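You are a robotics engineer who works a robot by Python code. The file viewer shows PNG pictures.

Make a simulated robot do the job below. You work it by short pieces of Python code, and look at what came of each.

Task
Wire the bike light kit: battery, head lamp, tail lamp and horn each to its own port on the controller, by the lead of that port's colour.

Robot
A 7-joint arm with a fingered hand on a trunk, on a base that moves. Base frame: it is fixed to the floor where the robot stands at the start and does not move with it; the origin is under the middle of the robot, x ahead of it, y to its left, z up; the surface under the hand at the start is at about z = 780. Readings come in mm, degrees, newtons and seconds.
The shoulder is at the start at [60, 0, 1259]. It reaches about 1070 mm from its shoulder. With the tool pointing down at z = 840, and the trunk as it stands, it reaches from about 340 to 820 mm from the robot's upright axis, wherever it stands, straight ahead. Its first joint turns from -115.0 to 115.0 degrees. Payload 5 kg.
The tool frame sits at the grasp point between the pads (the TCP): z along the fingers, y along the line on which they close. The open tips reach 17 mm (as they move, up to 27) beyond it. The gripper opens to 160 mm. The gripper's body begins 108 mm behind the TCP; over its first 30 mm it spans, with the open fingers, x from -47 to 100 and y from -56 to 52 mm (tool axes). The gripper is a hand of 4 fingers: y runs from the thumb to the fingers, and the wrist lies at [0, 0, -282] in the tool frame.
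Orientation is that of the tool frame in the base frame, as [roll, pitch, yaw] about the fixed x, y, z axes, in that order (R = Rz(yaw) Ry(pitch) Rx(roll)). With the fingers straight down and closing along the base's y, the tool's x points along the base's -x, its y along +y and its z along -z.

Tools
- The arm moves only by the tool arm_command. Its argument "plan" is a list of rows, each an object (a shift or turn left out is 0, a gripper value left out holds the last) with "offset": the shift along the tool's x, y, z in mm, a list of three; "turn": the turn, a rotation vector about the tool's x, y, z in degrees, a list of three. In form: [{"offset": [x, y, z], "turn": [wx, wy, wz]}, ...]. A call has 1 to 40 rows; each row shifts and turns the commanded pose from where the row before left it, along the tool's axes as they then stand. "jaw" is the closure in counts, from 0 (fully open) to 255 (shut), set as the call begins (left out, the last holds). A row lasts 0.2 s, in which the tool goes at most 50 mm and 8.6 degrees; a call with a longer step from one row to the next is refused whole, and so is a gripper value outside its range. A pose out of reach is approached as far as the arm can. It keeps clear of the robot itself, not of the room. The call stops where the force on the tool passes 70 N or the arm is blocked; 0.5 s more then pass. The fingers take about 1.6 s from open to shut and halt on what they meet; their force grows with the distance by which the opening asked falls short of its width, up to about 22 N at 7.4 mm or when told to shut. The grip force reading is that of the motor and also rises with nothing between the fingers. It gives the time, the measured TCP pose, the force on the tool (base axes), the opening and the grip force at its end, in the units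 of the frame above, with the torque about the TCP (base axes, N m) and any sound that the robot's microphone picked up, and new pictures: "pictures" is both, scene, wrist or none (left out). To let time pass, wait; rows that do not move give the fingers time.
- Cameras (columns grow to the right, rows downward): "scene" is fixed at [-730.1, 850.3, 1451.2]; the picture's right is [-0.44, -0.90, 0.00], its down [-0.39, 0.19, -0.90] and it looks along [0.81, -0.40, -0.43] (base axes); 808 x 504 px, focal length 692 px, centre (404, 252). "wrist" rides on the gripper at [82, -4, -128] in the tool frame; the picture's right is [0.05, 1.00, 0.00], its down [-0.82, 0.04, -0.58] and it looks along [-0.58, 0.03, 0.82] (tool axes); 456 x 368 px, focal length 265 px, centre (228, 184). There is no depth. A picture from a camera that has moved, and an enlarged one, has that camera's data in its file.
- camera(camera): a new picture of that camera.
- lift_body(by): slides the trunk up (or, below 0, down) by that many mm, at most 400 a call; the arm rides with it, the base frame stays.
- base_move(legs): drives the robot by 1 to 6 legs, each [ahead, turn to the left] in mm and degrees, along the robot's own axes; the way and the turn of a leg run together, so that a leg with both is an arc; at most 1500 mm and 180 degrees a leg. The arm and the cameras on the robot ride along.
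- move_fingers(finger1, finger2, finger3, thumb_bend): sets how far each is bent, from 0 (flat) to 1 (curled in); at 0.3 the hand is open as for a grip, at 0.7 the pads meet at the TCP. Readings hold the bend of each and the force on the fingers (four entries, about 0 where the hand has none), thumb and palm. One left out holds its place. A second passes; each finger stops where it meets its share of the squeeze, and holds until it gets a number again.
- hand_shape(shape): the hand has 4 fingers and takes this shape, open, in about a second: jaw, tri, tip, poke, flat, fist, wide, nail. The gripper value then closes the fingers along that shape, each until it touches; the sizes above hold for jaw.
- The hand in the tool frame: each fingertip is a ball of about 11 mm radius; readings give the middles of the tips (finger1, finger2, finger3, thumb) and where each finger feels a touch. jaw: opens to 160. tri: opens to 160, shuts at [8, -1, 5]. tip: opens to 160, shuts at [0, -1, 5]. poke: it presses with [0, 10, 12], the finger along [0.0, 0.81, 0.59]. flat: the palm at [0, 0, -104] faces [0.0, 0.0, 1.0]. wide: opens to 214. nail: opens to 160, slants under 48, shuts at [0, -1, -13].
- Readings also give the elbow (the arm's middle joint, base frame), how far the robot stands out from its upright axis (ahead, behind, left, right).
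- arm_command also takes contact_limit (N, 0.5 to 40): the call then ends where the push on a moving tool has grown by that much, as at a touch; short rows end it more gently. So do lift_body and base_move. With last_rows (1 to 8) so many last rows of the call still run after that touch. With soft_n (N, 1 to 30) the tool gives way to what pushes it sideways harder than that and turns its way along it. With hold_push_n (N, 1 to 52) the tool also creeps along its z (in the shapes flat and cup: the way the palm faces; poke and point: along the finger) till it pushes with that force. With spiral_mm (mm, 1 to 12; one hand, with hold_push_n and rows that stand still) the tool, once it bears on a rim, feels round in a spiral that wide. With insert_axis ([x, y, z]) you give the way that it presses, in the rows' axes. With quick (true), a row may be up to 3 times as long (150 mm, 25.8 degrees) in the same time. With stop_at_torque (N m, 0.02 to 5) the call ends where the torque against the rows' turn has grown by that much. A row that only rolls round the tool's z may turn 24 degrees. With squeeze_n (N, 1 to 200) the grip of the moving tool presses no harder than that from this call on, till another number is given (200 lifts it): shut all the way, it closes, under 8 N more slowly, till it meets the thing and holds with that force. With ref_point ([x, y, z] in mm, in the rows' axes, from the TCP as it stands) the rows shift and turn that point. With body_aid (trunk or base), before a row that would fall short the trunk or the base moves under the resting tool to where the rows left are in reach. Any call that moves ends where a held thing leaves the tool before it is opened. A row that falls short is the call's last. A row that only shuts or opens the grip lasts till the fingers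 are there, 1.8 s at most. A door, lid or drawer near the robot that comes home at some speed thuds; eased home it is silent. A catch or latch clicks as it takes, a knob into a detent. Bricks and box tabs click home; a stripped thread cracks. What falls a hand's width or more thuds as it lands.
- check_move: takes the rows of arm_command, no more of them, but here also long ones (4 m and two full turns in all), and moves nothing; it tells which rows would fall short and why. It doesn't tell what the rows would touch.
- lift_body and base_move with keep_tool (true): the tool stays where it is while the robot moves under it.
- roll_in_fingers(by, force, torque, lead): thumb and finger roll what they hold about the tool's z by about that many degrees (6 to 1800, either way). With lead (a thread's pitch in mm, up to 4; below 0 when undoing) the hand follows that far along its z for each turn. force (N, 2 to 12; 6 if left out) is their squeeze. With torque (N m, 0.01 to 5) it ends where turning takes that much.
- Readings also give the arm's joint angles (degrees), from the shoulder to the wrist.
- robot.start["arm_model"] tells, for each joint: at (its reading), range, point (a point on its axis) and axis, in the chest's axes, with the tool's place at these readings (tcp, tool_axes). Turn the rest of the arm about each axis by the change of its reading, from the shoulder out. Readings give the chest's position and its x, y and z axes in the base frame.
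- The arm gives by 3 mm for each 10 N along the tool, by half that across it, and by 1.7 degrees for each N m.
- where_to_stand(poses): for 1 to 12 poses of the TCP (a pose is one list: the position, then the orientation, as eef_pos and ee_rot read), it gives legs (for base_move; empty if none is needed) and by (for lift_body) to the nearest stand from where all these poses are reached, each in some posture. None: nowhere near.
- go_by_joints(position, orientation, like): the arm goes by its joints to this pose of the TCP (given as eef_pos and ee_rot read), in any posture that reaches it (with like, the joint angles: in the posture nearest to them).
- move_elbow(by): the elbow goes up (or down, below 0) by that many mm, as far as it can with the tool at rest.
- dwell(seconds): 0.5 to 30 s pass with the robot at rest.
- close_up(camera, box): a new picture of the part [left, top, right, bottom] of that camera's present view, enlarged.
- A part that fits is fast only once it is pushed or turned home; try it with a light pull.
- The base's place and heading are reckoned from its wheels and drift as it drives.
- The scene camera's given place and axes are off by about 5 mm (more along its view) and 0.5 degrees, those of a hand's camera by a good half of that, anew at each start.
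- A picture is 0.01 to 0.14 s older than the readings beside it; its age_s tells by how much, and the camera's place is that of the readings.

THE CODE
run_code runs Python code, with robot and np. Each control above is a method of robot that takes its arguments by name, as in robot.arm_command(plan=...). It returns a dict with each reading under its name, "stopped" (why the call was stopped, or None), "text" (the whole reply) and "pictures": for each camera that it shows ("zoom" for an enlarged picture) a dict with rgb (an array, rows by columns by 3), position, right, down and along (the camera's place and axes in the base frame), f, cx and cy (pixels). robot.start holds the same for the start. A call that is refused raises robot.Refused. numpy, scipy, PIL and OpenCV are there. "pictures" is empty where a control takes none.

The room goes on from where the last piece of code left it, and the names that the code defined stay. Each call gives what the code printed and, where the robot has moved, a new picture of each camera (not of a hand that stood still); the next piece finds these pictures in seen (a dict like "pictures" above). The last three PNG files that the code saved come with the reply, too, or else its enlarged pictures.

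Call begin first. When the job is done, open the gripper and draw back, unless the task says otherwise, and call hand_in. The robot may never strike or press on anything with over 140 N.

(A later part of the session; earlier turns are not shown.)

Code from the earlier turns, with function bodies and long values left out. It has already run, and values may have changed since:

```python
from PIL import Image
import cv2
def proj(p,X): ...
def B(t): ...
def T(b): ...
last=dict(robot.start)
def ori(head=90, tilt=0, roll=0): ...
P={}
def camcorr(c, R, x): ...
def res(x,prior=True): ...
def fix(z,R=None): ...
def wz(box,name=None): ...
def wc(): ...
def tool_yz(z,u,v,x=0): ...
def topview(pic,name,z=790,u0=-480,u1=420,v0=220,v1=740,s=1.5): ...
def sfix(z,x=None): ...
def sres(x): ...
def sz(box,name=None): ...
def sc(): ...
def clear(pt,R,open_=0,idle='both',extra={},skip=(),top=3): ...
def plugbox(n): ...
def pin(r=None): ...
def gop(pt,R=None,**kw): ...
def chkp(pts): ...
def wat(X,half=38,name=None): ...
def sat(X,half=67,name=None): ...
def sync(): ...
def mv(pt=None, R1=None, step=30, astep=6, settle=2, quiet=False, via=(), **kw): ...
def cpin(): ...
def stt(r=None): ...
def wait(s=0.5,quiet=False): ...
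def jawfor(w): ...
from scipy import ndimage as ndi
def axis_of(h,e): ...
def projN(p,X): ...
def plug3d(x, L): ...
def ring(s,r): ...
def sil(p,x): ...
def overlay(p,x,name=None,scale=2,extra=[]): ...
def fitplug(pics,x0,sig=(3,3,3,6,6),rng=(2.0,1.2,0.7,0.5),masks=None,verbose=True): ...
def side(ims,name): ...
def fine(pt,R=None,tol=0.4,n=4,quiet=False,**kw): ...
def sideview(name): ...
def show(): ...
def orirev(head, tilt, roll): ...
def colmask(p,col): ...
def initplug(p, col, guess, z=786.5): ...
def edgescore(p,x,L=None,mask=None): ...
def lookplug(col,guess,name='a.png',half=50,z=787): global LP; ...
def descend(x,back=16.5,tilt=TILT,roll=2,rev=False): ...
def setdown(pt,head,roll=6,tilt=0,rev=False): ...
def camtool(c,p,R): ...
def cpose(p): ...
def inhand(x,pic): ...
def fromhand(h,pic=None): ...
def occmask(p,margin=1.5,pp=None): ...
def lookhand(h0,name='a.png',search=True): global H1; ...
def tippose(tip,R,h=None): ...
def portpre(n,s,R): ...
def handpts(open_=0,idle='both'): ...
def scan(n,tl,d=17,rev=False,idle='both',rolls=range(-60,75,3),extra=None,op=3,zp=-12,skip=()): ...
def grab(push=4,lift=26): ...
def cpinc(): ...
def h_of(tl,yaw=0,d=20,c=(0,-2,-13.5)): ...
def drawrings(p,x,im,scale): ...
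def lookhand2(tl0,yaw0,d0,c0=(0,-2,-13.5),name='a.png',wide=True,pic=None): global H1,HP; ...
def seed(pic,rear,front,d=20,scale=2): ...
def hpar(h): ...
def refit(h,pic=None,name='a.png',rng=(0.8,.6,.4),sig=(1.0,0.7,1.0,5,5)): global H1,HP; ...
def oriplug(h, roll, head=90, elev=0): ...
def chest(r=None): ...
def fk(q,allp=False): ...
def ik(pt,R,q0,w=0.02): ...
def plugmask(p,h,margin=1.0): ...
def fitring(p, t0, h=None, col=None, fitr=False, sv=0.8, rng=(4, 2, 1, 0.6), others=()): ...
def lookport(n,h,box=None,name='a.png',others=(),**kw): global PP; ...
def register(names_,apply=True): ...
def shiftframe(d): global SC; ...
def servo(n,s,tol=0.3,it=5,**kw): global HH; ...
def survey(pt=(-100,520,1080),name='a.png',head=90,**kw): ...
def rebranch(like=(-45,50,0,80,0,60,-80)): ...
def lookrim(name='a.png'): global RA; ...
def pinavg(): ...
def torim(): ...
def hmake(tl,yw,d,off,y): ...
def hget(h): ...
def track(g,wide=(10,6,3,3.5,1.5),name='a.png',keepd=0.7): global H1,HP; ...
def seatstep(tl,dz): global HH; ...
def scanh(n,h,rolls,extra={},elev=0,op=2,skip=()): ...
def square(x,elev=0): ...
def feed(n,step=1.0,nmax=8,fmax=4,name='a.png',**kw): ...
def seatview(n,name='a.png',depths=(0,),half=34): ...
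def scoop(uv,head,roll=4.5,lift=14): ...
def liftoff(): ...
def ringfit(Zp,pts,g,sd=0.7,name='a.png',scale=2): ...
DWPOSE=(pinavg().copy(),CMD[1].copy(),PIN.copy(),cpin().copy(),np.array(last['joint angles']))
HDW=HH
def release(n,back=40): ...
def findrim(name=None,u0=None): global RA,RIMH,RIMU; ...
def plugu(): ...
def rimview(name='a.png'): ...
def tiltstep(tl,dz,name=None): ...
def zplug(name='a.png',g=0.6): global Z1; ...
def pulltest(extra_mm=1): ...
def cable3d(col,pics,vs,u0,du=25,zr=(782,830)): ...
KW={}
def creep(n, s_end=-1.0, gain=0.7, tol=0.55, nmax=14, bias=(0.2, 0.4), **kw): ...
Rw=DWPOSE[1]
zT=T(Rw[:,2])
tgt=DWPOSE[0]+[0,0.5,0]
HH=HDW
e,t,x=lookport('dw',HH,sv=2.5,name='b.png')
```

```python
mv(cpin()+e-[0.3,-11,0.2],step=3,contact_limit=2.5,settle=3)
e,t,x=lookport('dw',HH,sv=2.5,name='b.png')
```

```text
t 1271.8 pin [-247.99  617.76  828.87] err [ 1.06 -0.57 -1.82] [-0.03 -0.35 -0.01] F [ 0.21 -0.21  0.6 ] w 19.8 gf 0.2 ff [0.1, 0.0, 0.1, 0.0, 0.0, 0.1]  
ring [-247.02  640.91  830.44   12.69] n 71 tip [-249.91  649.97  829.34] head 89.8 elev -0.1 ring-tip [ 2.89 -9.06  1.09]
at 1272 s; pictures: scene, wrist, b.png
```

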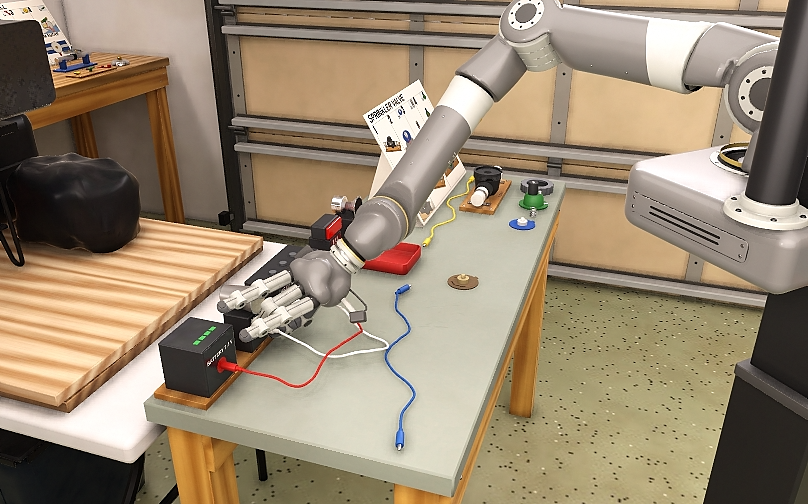

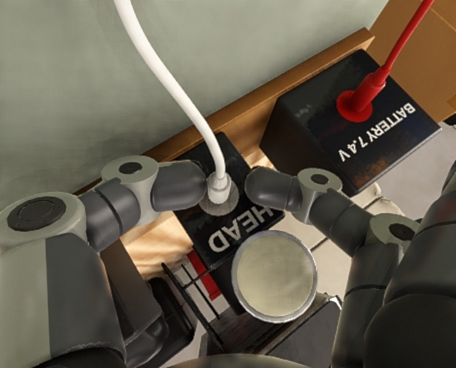

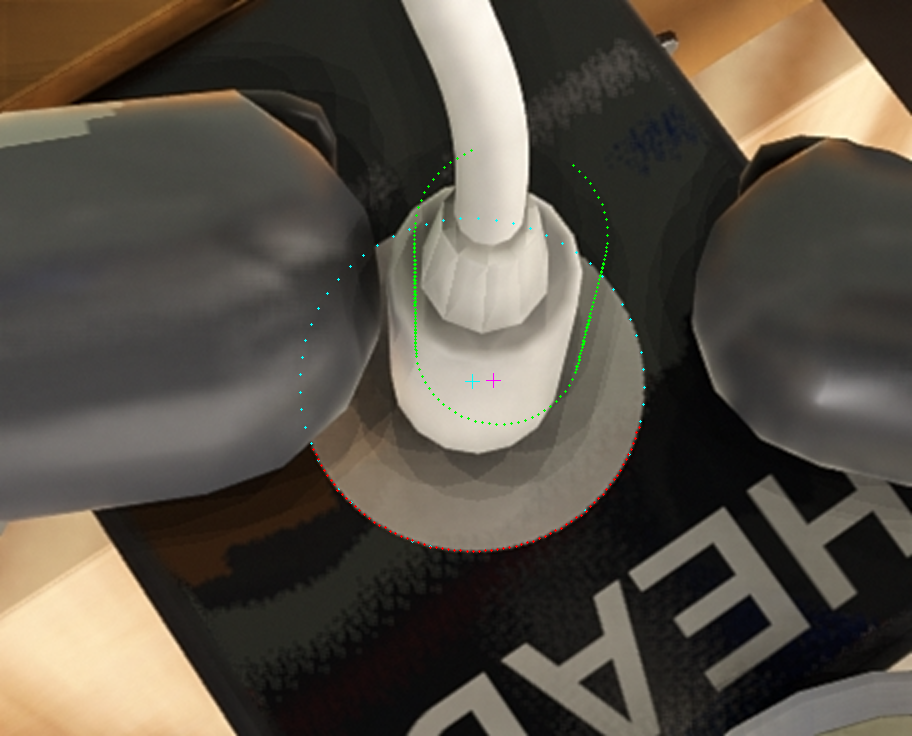

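```python
for i in range(4):
    d=e-[0.3,-11,0.3]
    if abs(d[0])<0.6 and abs(d[2])<0.6:break
    mv(cpin()+0.7*d,step=1.5,settle=3,quiet=True)
    e,t,x=lookport('dw',HH,sv=2.5,name='b.png')
mv(jaw=255,squeeze_n=6,settle=8);mv(squeeze_n=200,settle=5);show()
feed('dw',step=1.0,nmax=9,fmax=14,name='a.png')
```

```text
ring [-246.67  640.43  831.82   12.69] n 61 tip [-247.45  652.05  831.25] head 89.8 elev -0.1 ring-tip [  0.79 -11.62   0.57]
t 1275.9 pin [-245.7   621.53  829.67] err [ 1.54  1.85 -1.57] [-0.03 -0.35 -0.01] F [-0.56 -0.15  0.1 ] w 7.7 gf 5.5 ff [0.0, 4.0, 0.0, 0.0, 4.6, 0.1]  {'touch': [None, [1.2, 4.0, -11.3], None, [1.0, -8.2, -12.4]]}
t 1277.2 pin [-245.7   621.67  829.67] err [ 1.54  1.99 -1.57] [-0.03 -0.35 -0.01] F [-0.29  0.28  0.9 ] w 5.2 gf 22.3 ff [0.0, 17.8, 0.0, 0.1, 18.6, 0.1]  {'touch': [None, [1.0, 3.8, -11.2], None, [0.9, -7.5, -13.3]]}
nail [[30.4, 94.6, 4.0], [0.3, 11.2, -12.6], [-30.0, 95.1, 3.9], [0.0, -17.2, -13.7]] w 5.2 gf 22.3 [0.0, 17.8, 0.0, 0.1, 18.6, 0.1] [None, [1.0, 3.8, -11.2], None, [0.9, -7.5, -13.3]]
ring [-246.66  640.21  831.9    12.69] n 50 tip [-247.37  652.18  831.14] head 89.9 elev -0.1 ring-tip [  0.71 -11.97   0.76]
   F [0.89 0.91 0.08] ff [0.0, 17.7, 0.0, 0.1, 18.6, 0.0] w 5.2 [None, [1.3, 3.6, -12.2], None, [0.3, -8.2, -12.8]] []
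ring [-246.67  640.14  831.86   12.69] n 49 tip [-247.59  652.39  831.43] head 89.8 elev -0.1 ring-tip [  0.93 -12.25   0.43]
   F [ 1.13 -2.06 -0.49] ff [0.1, 17.7, 0.1, 0.0, 19.6, 0.0] w 5.1 [None, [1.1, 4.3, -11.9], None, [0.8, -7.9, -12.4]] []
ring [-245.38  640.63  831.2    12.69] n 47 tip [-246.25  654.    830.82] head 89.9 elev -0.2 ring-tip [  0.87 -13.37   0.38]
   F [ 0.69 -4.9  -0.02] ff [0.0, 18.4, 0.1, 0.0, 19.9, 0.1] w 5.1 [None, [0.8, 3.7, -12.1], None, [0.9, -8.4, -13.3]] []
ring [-247.45  640.12  831.68   12.69] n 49 tip [-248.55  653.42  830.76] head 89.8 elev -0.2 ring-tip [  1.1  -13.3    0.92]
   F [ 0.17 -7.18  0.09] ff [0.0, 19.3, 0.1, 0.0, 20.5, 0.0] w 5.3 [None, [1.3, 3.7, -11.8], None, [0.1, -8.5, -13.8]] []
ring [-246.84  639.93  830.43   12.69] n 47 tip [-247.39  652.93  829.97] head 89.9 elev -0.3 ring-tip [  0.54 -12.99   0.46]
   F [ 0.12 -7.69 -0.08] ff [0.1, 19.3, 0.0, 0.0, 20.1, 0.0] w 5.3 [None, [0.3, 4.2, -12.4], None, [1.2, -7.8, -13.6]] []
ring [-247.2   640.15  830.95   12.69] n 45 tip [-247.72  654.14  830.41] head 89.8 elev -0.3 ring-tip [  0.51 -13.99   0.54]
   F [ 0.12 -8.12  0.49] ff [0.1, 19.6, 0.1, 0.0, 20.5, 0.1] w 5.3 [None, [0.9, 3.8, -11.5], None, [-0.2, -7.0, -13.0]] ['heard: snap']
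at 1285 s; pictures: scene, wrist, b.png, a.png
```

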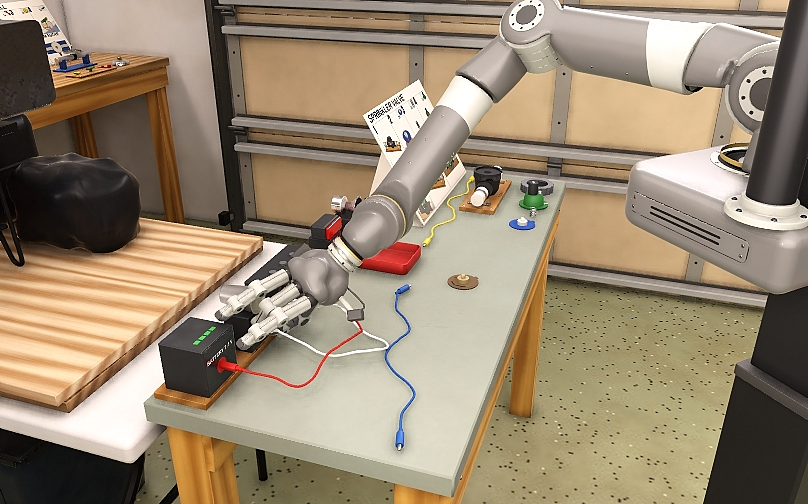

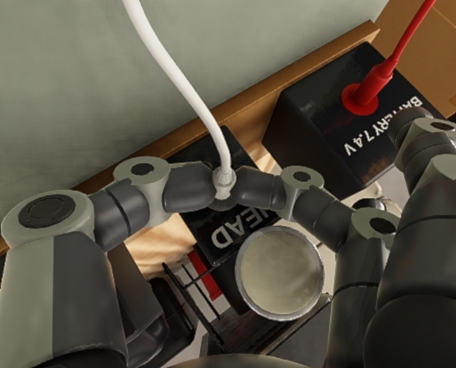

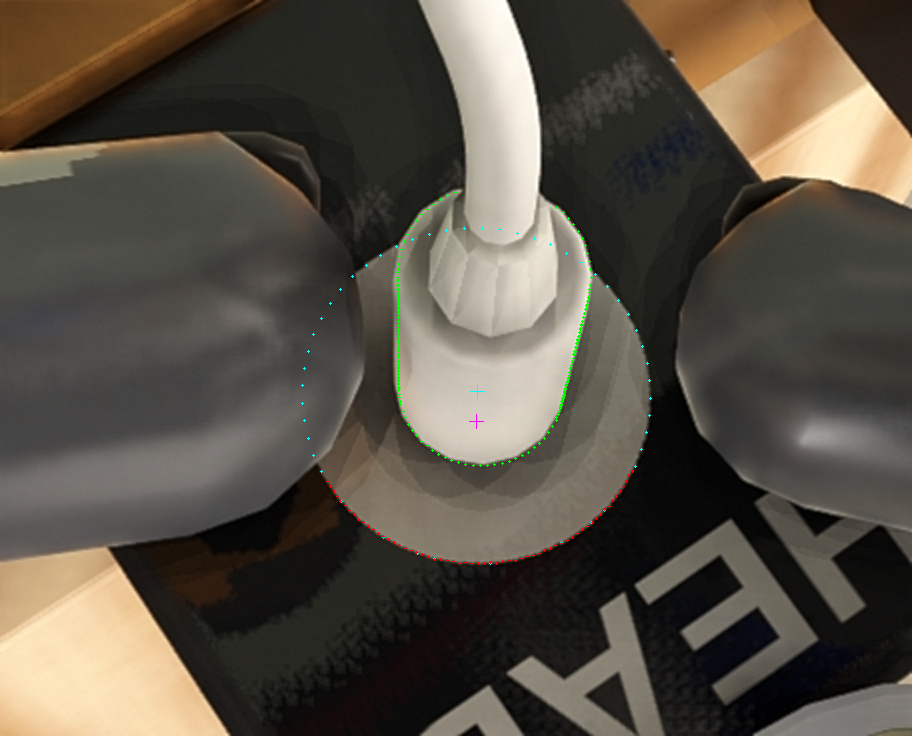

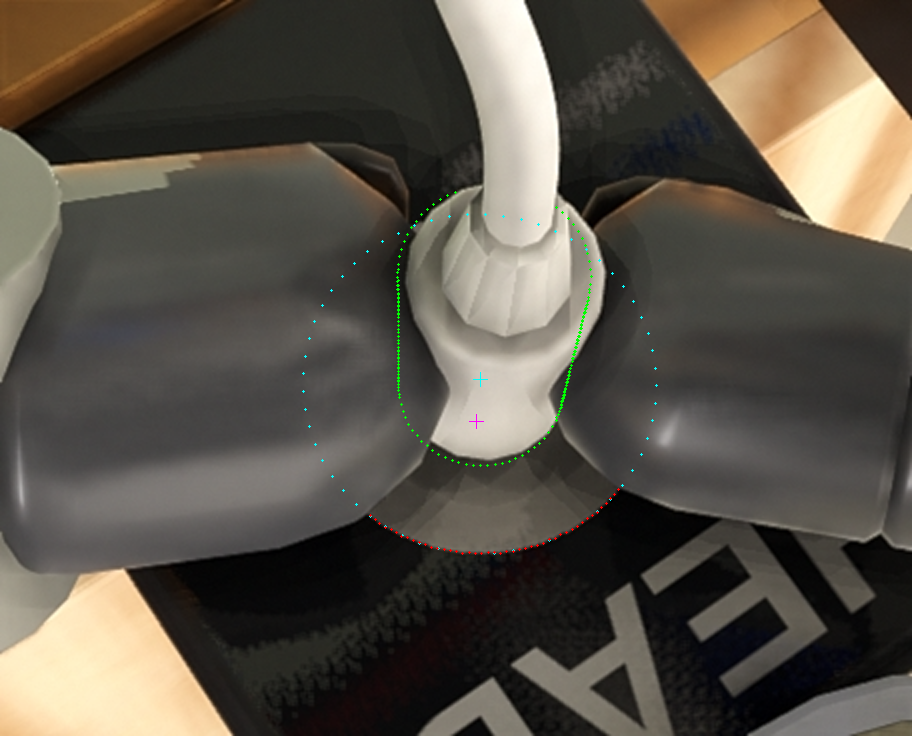

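```python
pulltest()
release('dw')
mv(cpin()+[15,-30,70],step=15,quiet=True)
PIN=np.array([0,-1.5,-7.])
mv([-100,470,990],ori(90,0,0),step=25,quiet=True)
z=seatview('dw',name='a.png',depths=(0,))
A=survey((-60,470,1100),name='b.png',u0=-440,u1=340,v0=230,v1=680,s=1.5)
```

```text
push [-246.72  624.08  829.89] [ 0.11 -8.58 -0.11]
[-246.65  624.14  829.88] [ 0.01 -8.37  0.18] []
[-246.72  623.92  829.88] [ 0.94 -5.99 -0.17] []
[-246.66  623.84  829.98] [ 0.65 -4.17 -0.08] []
[-246.74  623.61  830.17] [ 0.15 -1.91 -0.23] []
[-246.52  623.42  830.08] [0.11 0.33 0.16] []
[-246.52  623.27  829.79] [-0.43  2.24  0.42] []
[-0.61  2.31  0.23]
t 1297.4 pin [-246.67  623.54  830.57] err [ 0.6   1.69 -0.67] [-0.03 -0.35 -0.21] F [-0.29  0.42 -0.6 ] w 19.7 gf 0.0 ff [0.0, 0.0, 0.1, 0.0, 0.0, 0.0]  
nail [[30.1, 125.8, -15.2], [-0.3, 20.1, -11.7], [-30.4, 124.9, -14.6], [0.3, -22.3, -13.5]] w 19.7 gf 0.0 [0.0, 0.0, 0.1, 0.0, 0.0, 0.0] None
t 1300.2 pin [-226.85  598.91  855.99] err [ 0.84  1.25 -0.38] [-0.07 -0.43 -0.06] F [0.85 0.01 0.  ] w 19.7 gf 0.0 ff [0.0, 0.0, 0.1, 0.1, 0.1, 0.0]
at 1308 s; pictures: scene, wrist, a.png, b.png
```

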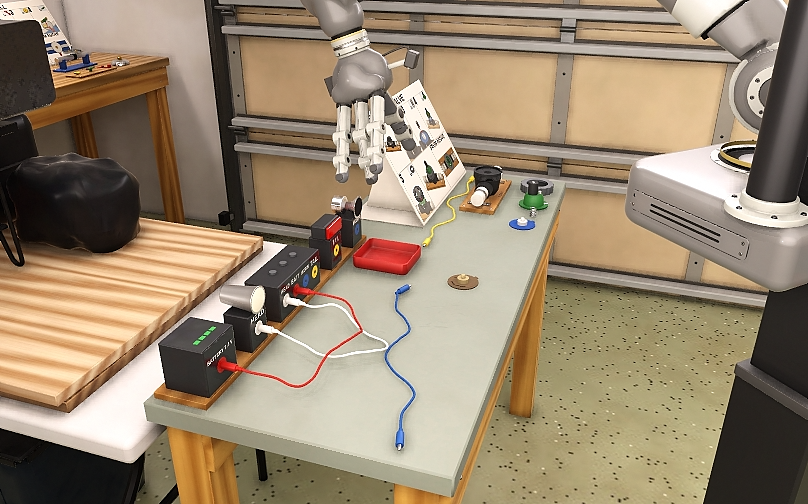

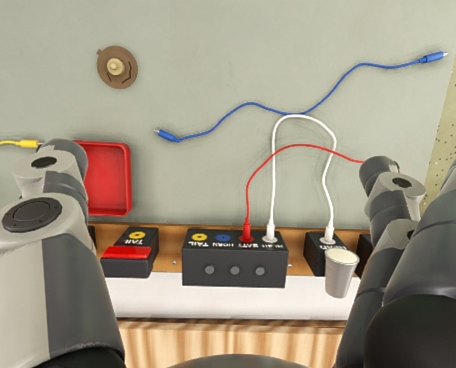

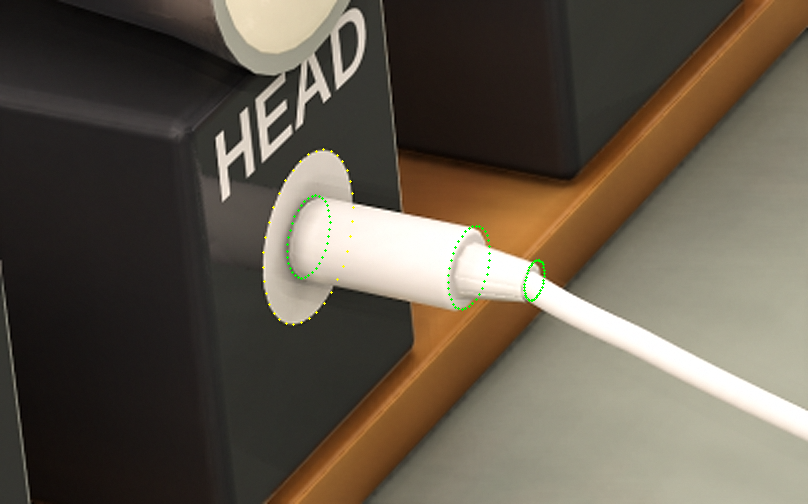

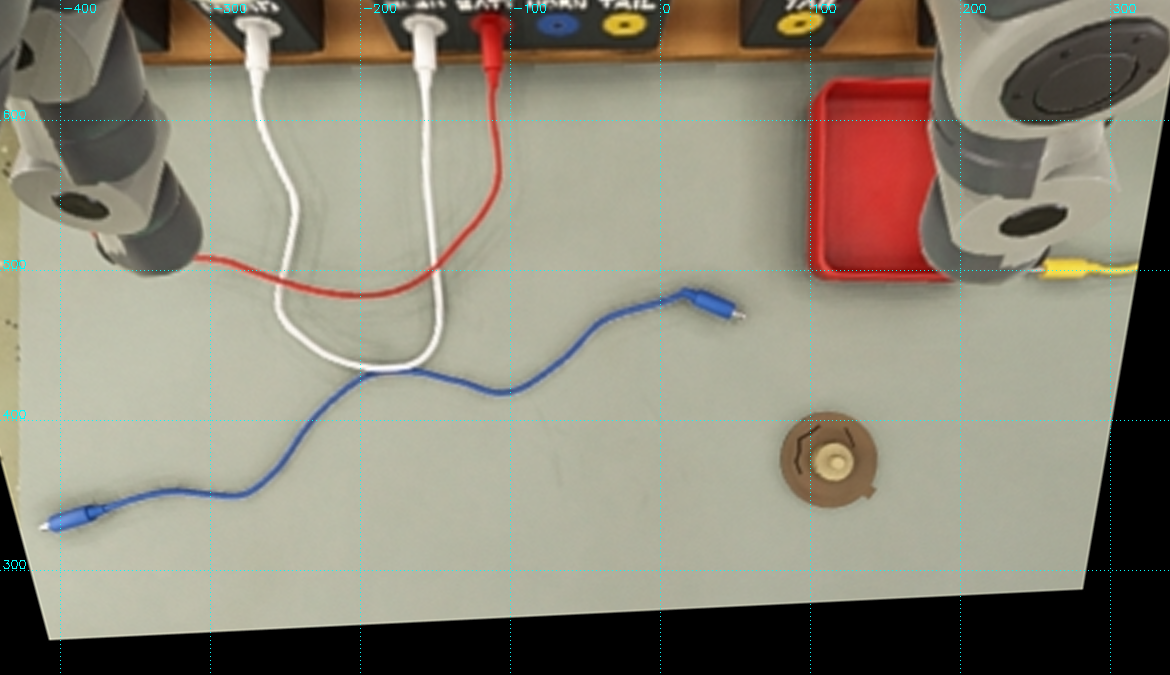

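```python
mv([150,560,1040],ori(90,-20,0),step=25,quiet=True);wait(0.5,True)
A=wc();topview(A,'a.png',z=807,u0=40,u1=400,v0=420,v1=660,s=3)
def traybox(u0,u1,v0,v1,top=807.5,w=4.5):
    return {'tl':[u0,u0+w,v0,v1,780,top],'tr':[u1-w,u1,v0,v1,780,top],'tb':[u0,u1,v1-w,v1,780,top],'tf':[u0,u1,v0,v0+w,780,top]}
```

```text
at 1311 s; pictures: scene, wrist, a.png
```

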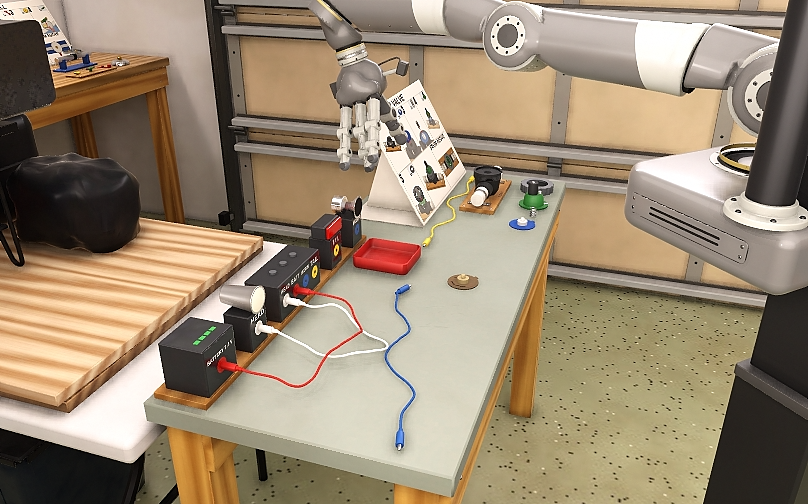

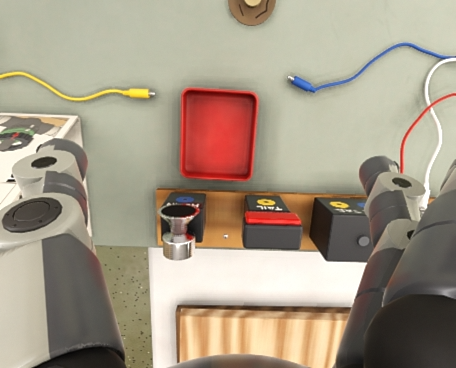

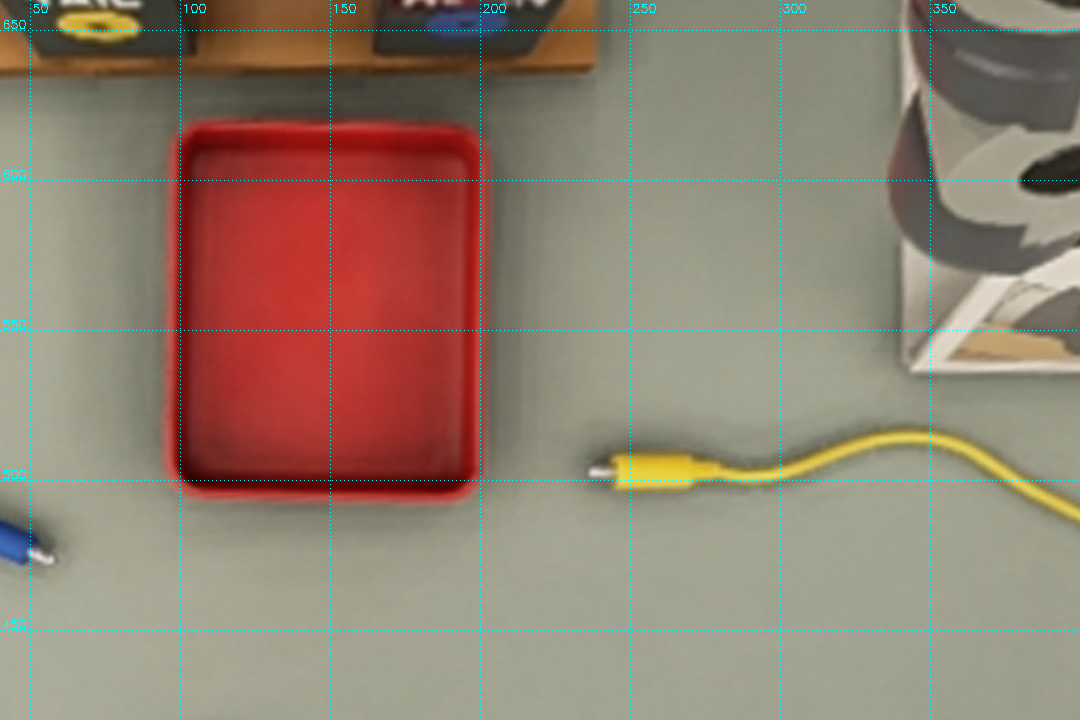

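```python
def trayc(pic):
    m=colmask(pic,'r').astype(bool);a=proj(pic,B([150,555,795]));H_,W_=m.shape
    lab,n=ndi.label(m);l=lab[int(a[1]),int(a[0])];yy,xx=np.nonzero(lab==l);return xx.mean(),yy.mean(),xx.min(),xx.max(),yy.min(),yy.max()
Sn=sfix(robot.camera(camera='scene')['pictures']['scene']);S00=sfix(robot.start['pictures']['scene'])
print(trayc(S00),trayc(Sn))
for d in ([10,0,0],[0,10,0]):print(proj(Sn,B(np.array([150,555,795])+d))-proj(Sn,B([150,555,795])))
for n,ex in(('cb',['cr','cw']),('cy',['cb','cr']),('dy',['cy']),('db',[])):
    for sh in ((0,-30) if n in('dy','db') else (0,)):
      for tl in (37,43):
        E={**{k:plugbox(k) for k in ex},**traybox(96,203,493+sh,620+sh)}
        print(n,'shift',sh,'tilt',tl);scanh(n,hmake(tl,0,16,-1,-1),{'cb':(33,37),'cy':(33,37),'dy':(15,20,25,30,35),'db':(30,35,39,43)}[n],extra=E,skip=('tray',))
```

```text
(np.float64(388.8937198067633), np.float64(254.7536231884058), np.int64(355), np.int64(422), np.int64(237), np.int64(273)) (np.float64(386.368085106383), np.float64(255.80957446808512), np.int64(352), np.int64(420), np.int64(238), np.int64(274))
[ 1.58 -1.88]
[-4.28 -0.64]
cb shift 0 tilt 37
33 [(4.4, 'ctl', 'f3'), (4.8, 'ctl', 'th'), (4.9, 'ctl', 'f2'), (5.2, 'cr', 'f2')]
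37 [(4.8, 'ctl', 'th'), (4.9, 'ctl', 'f2'), (6.1, 'board', 'th'), (7.2, 'cr', 'f2')]
cb shift 0 tilt 43
33 [(4.8, 'ctl', 'f2'), (4.8, 'ctl', 'th'), (5.0, 'cr', 'f2'), (7.4, 'ctl', 'f3')]
37 [(4.8, 'ctl', 'f2'), (4.8, 'ctl', 'th'), (6.2, 'board', 'th'), (7.0, 'cr', 'f2')]
cy shift 0 tilt 37
33 [(4.1, 'ctl', 'f3'), (4.6, 'ctl', 'th'), (4.7, 'ctl', 'f2'), (5.0, 'cb', 'f2')]
37 [(4.6, 'ctl', 'th'), (4.7, 'ctl', 'f2'), (5.8, 'board', 'th'), (7.0, 'cb', 'f2')]
cy shift 0 tilt 43
33 [(4.6, 'ctl', 'f2'), (4.6, 'ctl', 'th'), (4.7, 'cb', 'f2'), (7.1, 'ctl', 'f3')]
37 [(4.6, 'ctl', 'f2'), (4.6, 'ctl', 'th'), (5.8, 'board', 'th'), (6.7, 'cb', 'f2')]
dy shift 0 tilt 37
15 [(-22.0, 'ctl', 'f3'), (-11.5, 'cy', 'f1'), (3.5, 'tail', 'th'), (3.6, 'tail', 'f2')]
20 [(-14.2, 'ctl', 'f3'), (-13.3, 'cy', 'f1'), (1.4, 'tb', 'th'), (3.5, 'tail', 'th')]
25 [(-6.6, 'ctl', 'f3'), (-4.9, 'cy', 'f1'), (-2.4, 'tb', 'th'), (3.1, 'tl', 'th')]
30 [(-6.0, 'tb', 'th'), (0.7, 'ctl', 'f3'), (0.8, 'tl', 'th'), (2.2, 'tail', 'f3')]
35 [(-9.5, 'tb', 'th'), (-1.6, 'tl', 'th'), (0.5, 'tail', 'f3'), (3.5, 'tail', 'th')]
dy shift 0 tilt 43
15 [(-18.6, 'ctl', 'f3'), (-11.1, 'cy', 'f1'), (3.4, 'tail', 'f2'), (3.4, 'tail', 'th')]
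20 [(-13.8, 'cy', 'f1'), (-10.8, 'ctl', 'f3'), (0.8, 'tb', 'th'), (3.4, 'tail', 'f2')]
25 [(-6.0, 'cy', 'f1'), (-3.3, 'ctl', 'f3'), (-2.9, 'tb', 'th'), (2.9, 'tl', 'th')]
30 [(-6.5, 'tb', 'th'), (0.6, 'tl', 'th'), (2.8, 'cy', 'f1'), (3.4, 'tail', 'f2')]
35 [(-10.0, 'tb', 'th'), (-2.0, 'tl', 'th'), (2.8, 'tail', 'f3'), (3.4, 'tail', 'f2')]
dy shift -30 tilt 37
15 [(-22.0, 'ctl', 'f3'), (-11.5, 'cy', 'f1'), (3.5, 'tail', 'th'), (3.6, 'tail', 'f2')]
20 [(-14.2, 'ctl', 'f3'), (-13.3, 'cy', 'f1'), (3.5, 'tail', 'th'), (3.6, 'tail', 'f2')]
25 [(-6.6, 'ctl', 'f3'), (-4.9, 'cy', 'f1'), (3.5, 'tail', 'th'), (3.6, 'tail', 'f2')]
30 [(0.7, 'ctl', 'f3'), (2.2, 'tail', 'f3'), (3.5, 'tail', 'th'), (3.6, 'tail', 'f2')]
35 [(0.1, 'tb', 'th'), (0.5, 'tail', 'f3'), (3.5, 'tail', 'th'), (3.6, 'tail', 'f2')]
dy shift -30 tilt 43
15 [(-18.6, 'ctl', 'f3'), (-11.1, 'cy', 'f1'), (3.4, 'tail', 'f2'), (3.4, 'tail', 'th')]
20 [(-13.8, 'cy', 'f1'), (-10.8, 'ctl', 'f3'), (3.4, 'tail', 'f2'), (3.4, 'tail', 'th')]
25 [(-6.0, 'cy', 'f1'), (-3.3, 'ctl', 'f3'), (3.4, 'tail', 'f2'), (3.4, 'tail', 'th')]
30 [(2.7, 'tb', 'th'), (2.8, 'cy', 'f1'), (3.4, 'tail', 'f2'), (3.4, 'tail', 'th')]
35 [(-3.5, 'tb', 'th'), (2.8, 'tail', 'f3'), (3.4, 'tail', 'f2'), (3.4, 'tail', 'th')]
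db shift 0 tilt 37
30 [(-13.0, 'tail', 'f3'), (4.7, 'hornb', 'th'), (4.8, 'hornb', 'f2'), (6.0, 'horn1', 'f3')]
35 [(-8.2, 'tail', 'f3'), (3.2, 'horn1', 'f3'), (3.3, 'horn2', 'f3'), (4.5, 'tb', 'th')]
39 [(-4.0, 'tail', 'f3'), (0.7, 'horn2', 'f3'), (1.4, 'horn1', 'f3'), (2.7, 'horn3', 'f3')]
43 [(-1.7, 'horn2', 'f3'), (-0.4, 'horn3', 'f3'), (0.7, 'horn1', 'f3'), (1.5, 'tail', 'f3')]
db shift 0 tilt 43
30 [(-11.2, 'tail', 'f3'), (4.7, 'hornb', 'f2'), (4.7, 'hornb', 'th'), (6.0, 'tb', 'th')]
35 [(-6.2, 'tail', 'f3'), (4.5, 'tb', 'th'), (4.5, 'tr', 'th'), (4.7, 'hornb', 'f2')]
39 [(-1.4, 'tail', 'f3'), (3.1, 'tb', 'th'), (3.1, 'tr', 'th'), (3.7, 'horn2', 'f3')]
43 [(1.4, 'horn2', 'f3'), (1.6, 'tb', 'th'), (1.6, 'tr', 'th'), (2.1, 'horn1', 'f3')]
db shift -30 tilt 37
30 [(-13.0, 'tail', 'f3'), (4.7, 'hornb', 'th'), (4.8, 'hornb', 'f2'), (6.0, 'horn1', 'f3')]
35 [(-8.2, 'tail', 'f3'), (3.2, 'horn1', 'f3'), (3.3, 'horn2', 'f3'), (4.7, 'hornb', 'th')]
39 [(-4.0, 'tail', 'f3'), (0.7, 'horn2', 'f3'), (1.4, 'horn1', 'f3'), (2.7, 'horn3', 'f3')]
43 [(-1.7, 'horn2', 'f3'), (-0.4, 'horn3', 'f3'), (0.7, 'horn1', 'f3'), (1.5, 'tail', 'f3')]
db shift -30 tilt 43
30 [(-11.2, 'tail', 'f3'), (4.7, 'hornb', 'f2'), (4.7, 'hornb', 'th'), (9.0, 'horn1', 'f3')]
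35 [(-6.2, 'tail', 'f3'), (4.7, 'hornb', 'f2'), (4.7, 'hornb', 'th'), (5.8, 'horn1', 'f3')]
39 [(-1.4, 'tail', 'f3'), (3.7, 'horn2', 'f3'), (3.9, 'horn1', 'f3'), (4.7, 'hornb', 'f2')]
43 [(1.4, 'horn2', 'f3'), (2.1, 'horn1', 'f3'), (3.1, 'horn3', 'f3'), (4.4, 'board', 'th')]
at 1311 s; pictures: none, as the robot has not moved
```

```python
for n,ex,sh in(('dy',['cy','db'],-35),('db',[],0),('db',[],-35)):
    E={**{k:plugbox(k) for k in ex},**traybox(96,203,493+sh,620+sh)}
    for tl in (40,44,48,52):
        h=hmake(tl,0,17,-1,-1);out=[]
        for rl in range(24,48,2):
            R=oriplug(h,rl);pt=T(P[n])-T(R@h[0])+T(R@PIN)*0
            # clear() takes the TCP
            c=[a for a in clear(pt,R,2,'both',extra=E,top=8,skip=('tray',)) if not(a[1] in('tail','hornb') and a[2] in('th','f2'))]
            out.append((c[0][0],rl,c[:3]))
        print(n,sh,tl,max(out))
```

```text
dy -35 40 (3.0, 32, [(3.0, 'tail', 'f3'), (3.7, 'tb', 'th'), (5.0, 'ctl', 'f3')])
dy -35 44 (2.6, 30, [(2.6, 'cy', 'f1'), (3.4, 'tb', 'th'), (4.3, 'ctl', 'f3')])
dy -35 48 (0.8, 30, [(0.8, 'tb', 'th'), (2.1, 'cy', 'f1'), (6.3, 'ctl', 'f3')])
dy -35 52 (-1.7, 30, [(-1.7, 'tb', 'th'), (1.7, 'cy', 'f1'), (7.5, 'tl', 'cam')])
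db 0 40 (0.9, 42, [(0.9, 'horn2', 'f3'), (1.6, 'tail', 'f3'), (1.9, 'tb', 'th')])
db 0 44 (1.8, 42, [(1.8, 'tb', 'th'), (1.8, 'tr', 'th'), (3.1, 'horn2', 'f3')])
db 0 48 (2.5, 40, [(2.5, 'tb', 'th'), (2.5, 'tr', 'th'), (2.7, 'tail', 'f3')])
db 0 52 (2.3, 40, [(2.3, 'tb', 'th'), (2.3, 'tr', 'th'), (4.8, 'tail', 'f3')])
db -35 40 (0.9, 42, [(0.9, 'horn2', 'f3'), (1.6, 'tail', 'f3'), (2.0, 'horn1', 'f3')])
db -35 44 (3.1, 42, [(3.1, 'horn2', 'f3'), (3.2, 'horn1', 'f3'), (3.7, 'tail', 'f3')])
db -35 48 (4.7, 42, [(4.7, 'horn2', 'f3'), (4.8, 'horn1', 'f3'), (5.6, 'board', 'th')])
db -35 52 (4.8, 40, [(4.8, 'tail', 'f3'), (4.8, 'tr', 'cam'), (6.4, 'board', 'th')])
at 1311 s; pictures: none, as the robot has not moved
```

```python
PIN=np.array([0,-1.5,-7.])
path=[([100,480,1020],ori(0,0,0)),([60,460,980],ori(270,0,0)),([35,478,900],ori(180,0,0)),([35,478,836],ori(157,0,0.5))]
r=chkp(path+[([33,479,787],ori(157,0,0.5)),([0,320,830],ori(170,0,0)),([250,290,790],ori(180,0,0))])
if 'short' not in r['text']:
    mv(*path[-1],via=path[:-1],step=25,astep=8,jaw=jawfor(24));wait(0.5,True);print(last['joint angles'])
    x=lookplug('b',[35,478,337]);print(x)
```

```text
19 every row is in reach

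t 1319.7 pin [ 25.95 477.04 839.09] err [-9.04 -0.92  3.09] [ 0.28 -0.12 -0.24] F [-0.63 -0.64  0.1 ] w 23.5 gf 0.1 ff [0.0, 0.0, 0.1, 0.1, 0.0, 0.1]  
[-55.2, 64.4, -32.0, 90.7, 36.4, 46.3, 146.1]
init [ 43.19 472.29 787.   337.     0.  ] (np.float64(4.821658798120004), array([ 44.11, 471.9 , 787.  , 337.  ,   0.  ]))
fit [ 43.79 472.18 786.13 337.3    0.9 ] med resid mm [0.11]
[ 43.79 472.18 786.13 337.3    0.9 ]
at 1320 s; pictures: scene, wrist, a.png
```

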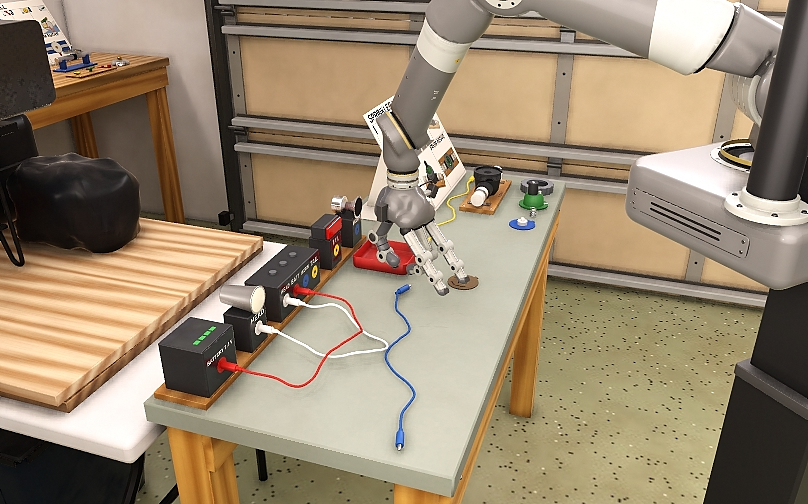

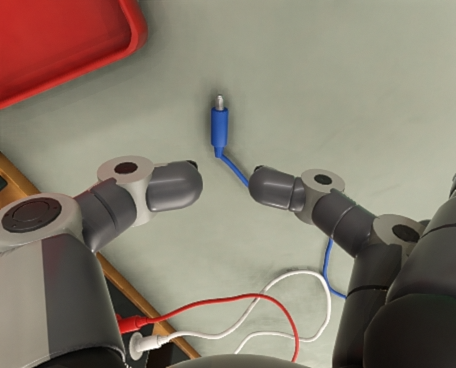

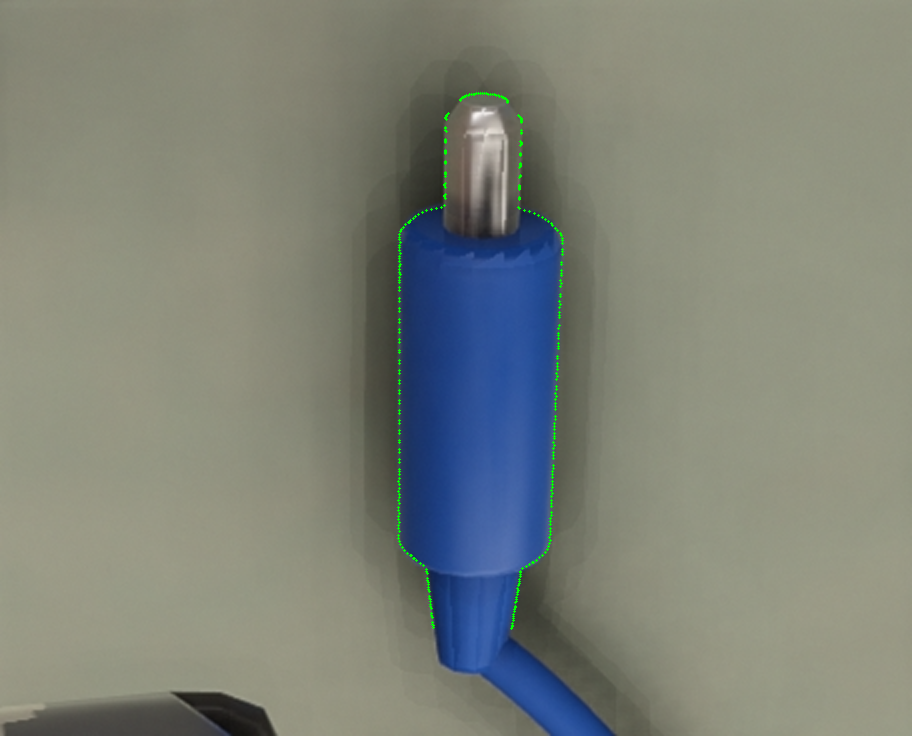

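```python
sync()
descend(x,back=13,tilt=0,roll=-0.5,rev=True)
grab(lift=45)
if last['grip_width']>3:
    mv([20,282,835],ori(175,0,1),via=[([0,380,835],ori(165,0,1))],step=10,astep=3)
    z=sat([-100,340,800],220);Image.fromarray(z['rgb']).save('b.png')
    mv([200,280,835],ori(180,0,1),step=10,astep=3)
    z=sat([20,330,800],220);Image.fromarray(z['rgb']).save('a.png')
```

```text
t 1325.8 pin [ 30.53 475.26 784.88] err [0. 0. 0.] [0. 0. 0.] F [ 0.15 -0.99  2.4 ] w 24.1 gf 0.1 ff [0.1, 0.5, 0.1, 0.0, 1.3, 0.0] STOP: stopped in row 11: the force on the tool changed by as much as was asked; the commanded pose now lies on the row's line, as far along as the tool got {'touch': [None, [-5.7, 15.9, -1.7], None, [-0.1, -24.8, -2.5]]}
off target [-1.25 -1.89]
nail [[30.1, 125.8, -15.2], [0.1, 22.4, -11.6], [-30.4, 124.9, -14.6], [0.6, -23.4, -13.9]] w 24.1 gf 0.1 [0.1, 0.5, 0.1, 0.0, 1.3, 0.0] [None, [-5.7, 15.9, -1.7], None, [-0.1, -24.8, -2.5]]
nail [[30.1, 125.8, -15.2], [0.1, 22.4, -11.6], [-30.4, 124.9, -14.6], [0.6, -23.4, -13.9]] w 24.1 gf 0.1 [0.0, 0.9, 0.0, 0.0, 3.1, 0.1] [None, [-4.2, 17.1, -1.7], None, [-0.2, -24.3, -2.5]]
nail [[30.0, 111.5, -6.3], [0.6, 10.3, -12.4], [-30.4, 114.2, -5.3], [0.0, -18.1, -13.8]] w 5.4 gf 4.9 [4.2, 3.7, 3.3, 0.0, 4.7, 0.1] [[30.6, 111.8, 2.8], [-0.2, 3.1, -9.8], [-30.1, 113.8, 3.4], [0.4, -9.3, -7.9]]
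nail [[30.1, 99.0, 1.8], [0.6, 10.3, -12.4], [-29.6, 99.2, 1.9], [0.0, -18.1, -13.8]] w 5.3 gf 5.0 [0.0, 3.9, 0.0, 0.1, 3.9, 0.0] [None, [0.4, 2.9, -10.5], None, [0.7, -7.4, -9.6]]
t 1337.8 pin [ 18.61 281.33 836.48] err [-1.37 -0.63  1.47] [ 0.29 -0.13  0.06] F [-0.    0.42 -0.6 ] w 5.3 gf 5.1 ff [0.1, 3.6, 0.1, 0.0, 3.7, 0.0]  {'touch': [None, [-0.3, 2.8, -8.4], None, [0.4, -8.5, -10.0]]}
t 1342.1 pin [199.57 278.37 835.37] err [-0.45 -1.63  0.37] [ 0.    0.1  -0.04] F [ 0.   0.  -0.2] w 5.2 gf 5.5 ff [0.0, 3.4, 0.1, 0.1, 3.5, 0.0]  {'touch': [None, [-0.4, 2.4, -9.2], None, [1.1, -7.9, -9.7]], 'heard': 'thud'}
at 1343 s; pictures: scene, wrist, b.png, a.png
```

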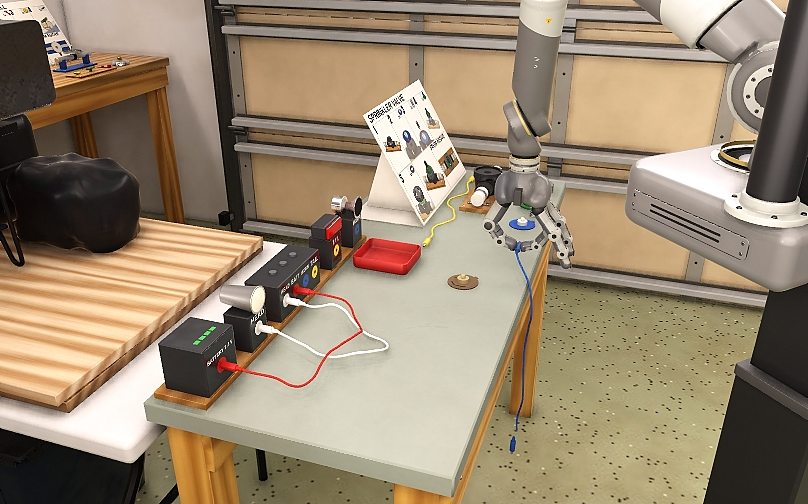

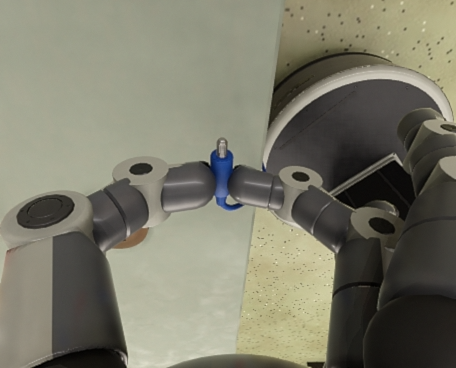

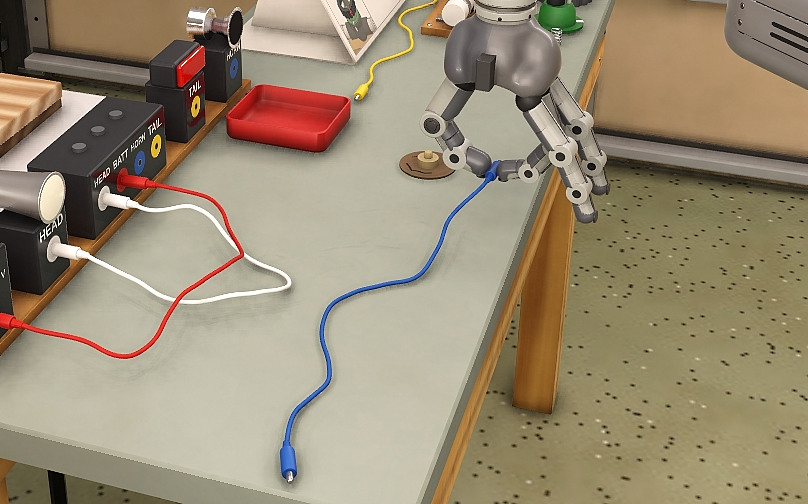

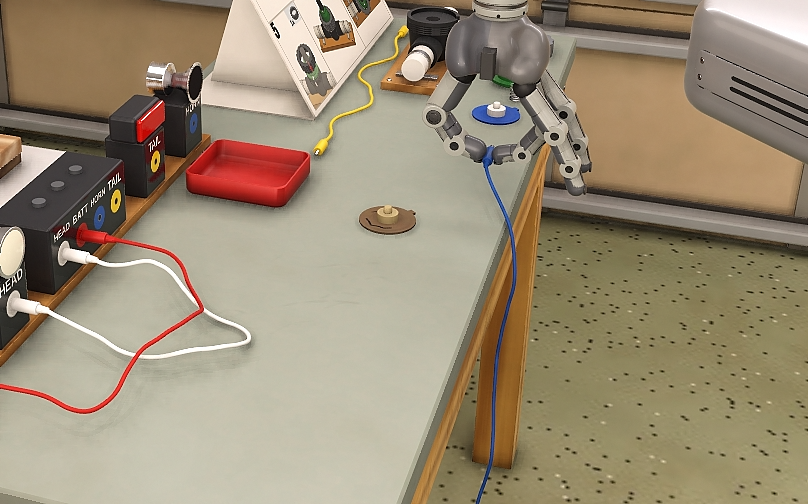

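```python
show()
z=wz([183,125,267,222]);Image.fromarray(cv2.resize(z['rgb'],None,fx=2,fy=2,interpolation=cv2.INTER_CUBIC)).save('a.png')
z=sat([160,240,600],300);Image.fromarray(z['rgb']).save('b.png')
z=sat([200,280,830],50);Image.fromarray(z['rgb']).save('c.png')
```

```text
nail [[30.1, 99.0, 1.8], [0.6, 10.3, -12.4], [-29.6, 99.2, 1.9], [0.0, -18.1, -13.8]] w 5.2 gf 5.5 [0.0, 3.4, 0.1, 0.1, 3.5, 0.0] [None, [-0.4, 2.4, -9.2], None, [1.1, -7.9, -9.7]]
at 1347 s; pictures: a.png, b.png, c.png
```

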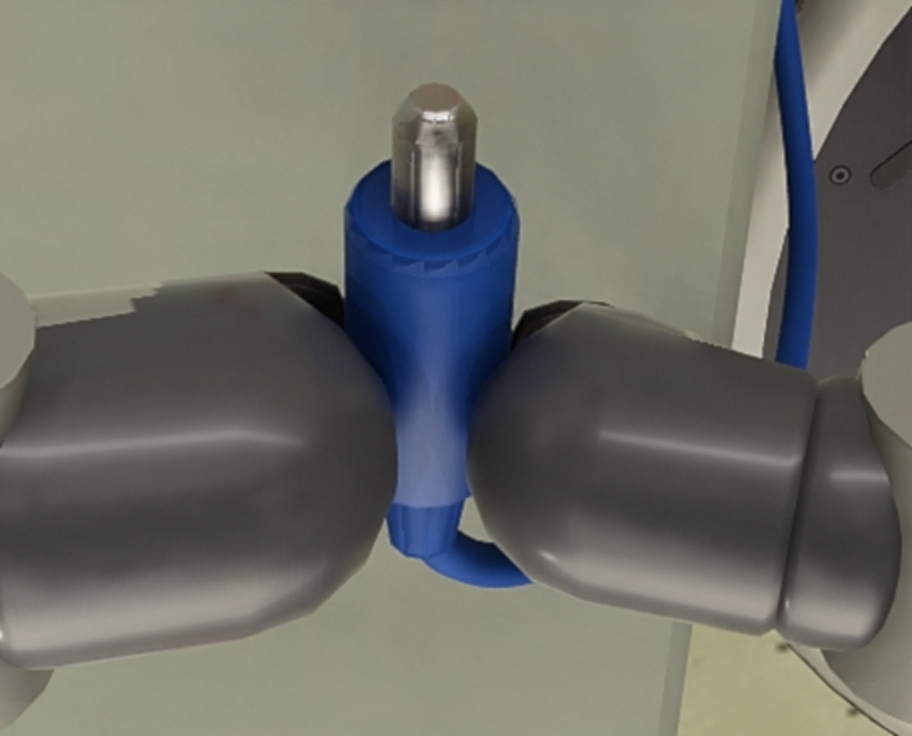

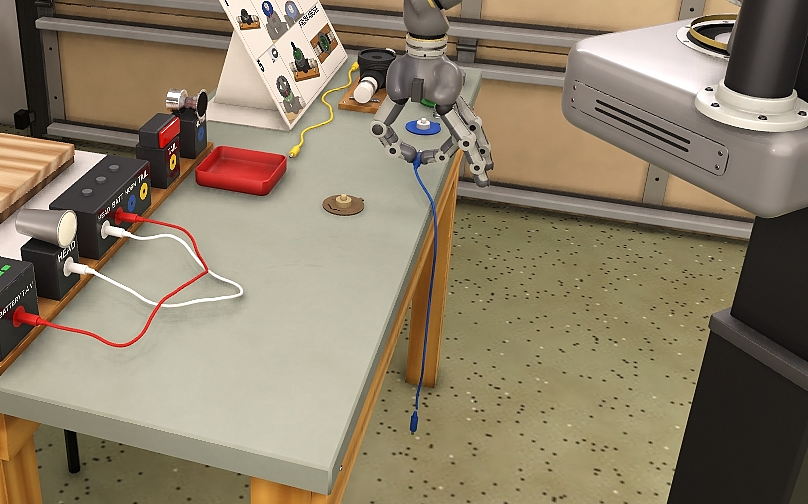

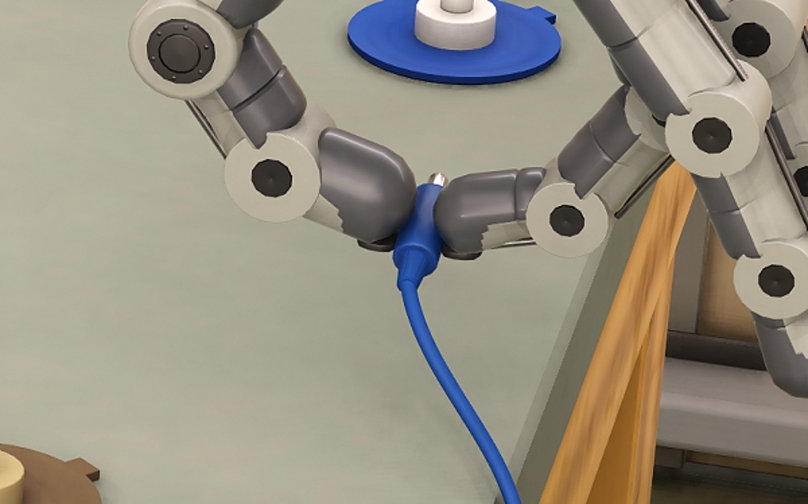

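```python
r=mv([225,350,870],ori(225,-12,0),step=6,astep=3);show()
if last['grip_width']>3: r=mv([250,450,930],ori(255,-20,0),step=8,astep=3)
z=sat([200,330,780],260);Image.fromarray(z['rgb']).save('a.png')
z=wz([183,125,267,222]);Image.fromarray(cv2.resize(z['rgb'],None,fx=2,fy=2,interpolation=cv2.INTER_CUBIC)).save('b.png')
```

```text
t 1353.2 pin [224.7  349.97 870.05] err [-0.31 -0.    0.05] [0.21 0.07 0.  ] F [ 0.21  0.21 -0.8 ] w 4.6 gf 4.6 ff [0.1, 4.4, 0.0, 0.1, 4.2, 0.0]  {'touch': [None, [-2.4, 2.9, -3.0], None, [-1.7, -8.3, -4.1]]}
nail [[30.1, 99.0, 1.8], [0.6, 10.3, -12.4], [-29.6, 99.2, 1.9], [-0.1, -17.0, -14.1]] w 4.6 gf 4.6 [0.1, 4.4, 0.0, 0.1, 4.2, 0.0] [None, [-2.4, 2.9, -3.0], None, [-1.7, -8.3, -4.1]]
t 1357.2 pin [249.87 449.45 929.08] err [-0.15 -0.55 -0.92] [0.02 0.09 0.09] F [-0.28 -0.43  0.  ] w 4.6 gf 4.9 ff [0.0, 4.4, 0.0, 0.1, 4.2, 0.0]  {'touch': [None, [-2.9, 3.5, -2.7], None, [-2.7, -7.6, -3.6]]}
at 1359 s; pictures: scene, wrist, a.png, b.png
```

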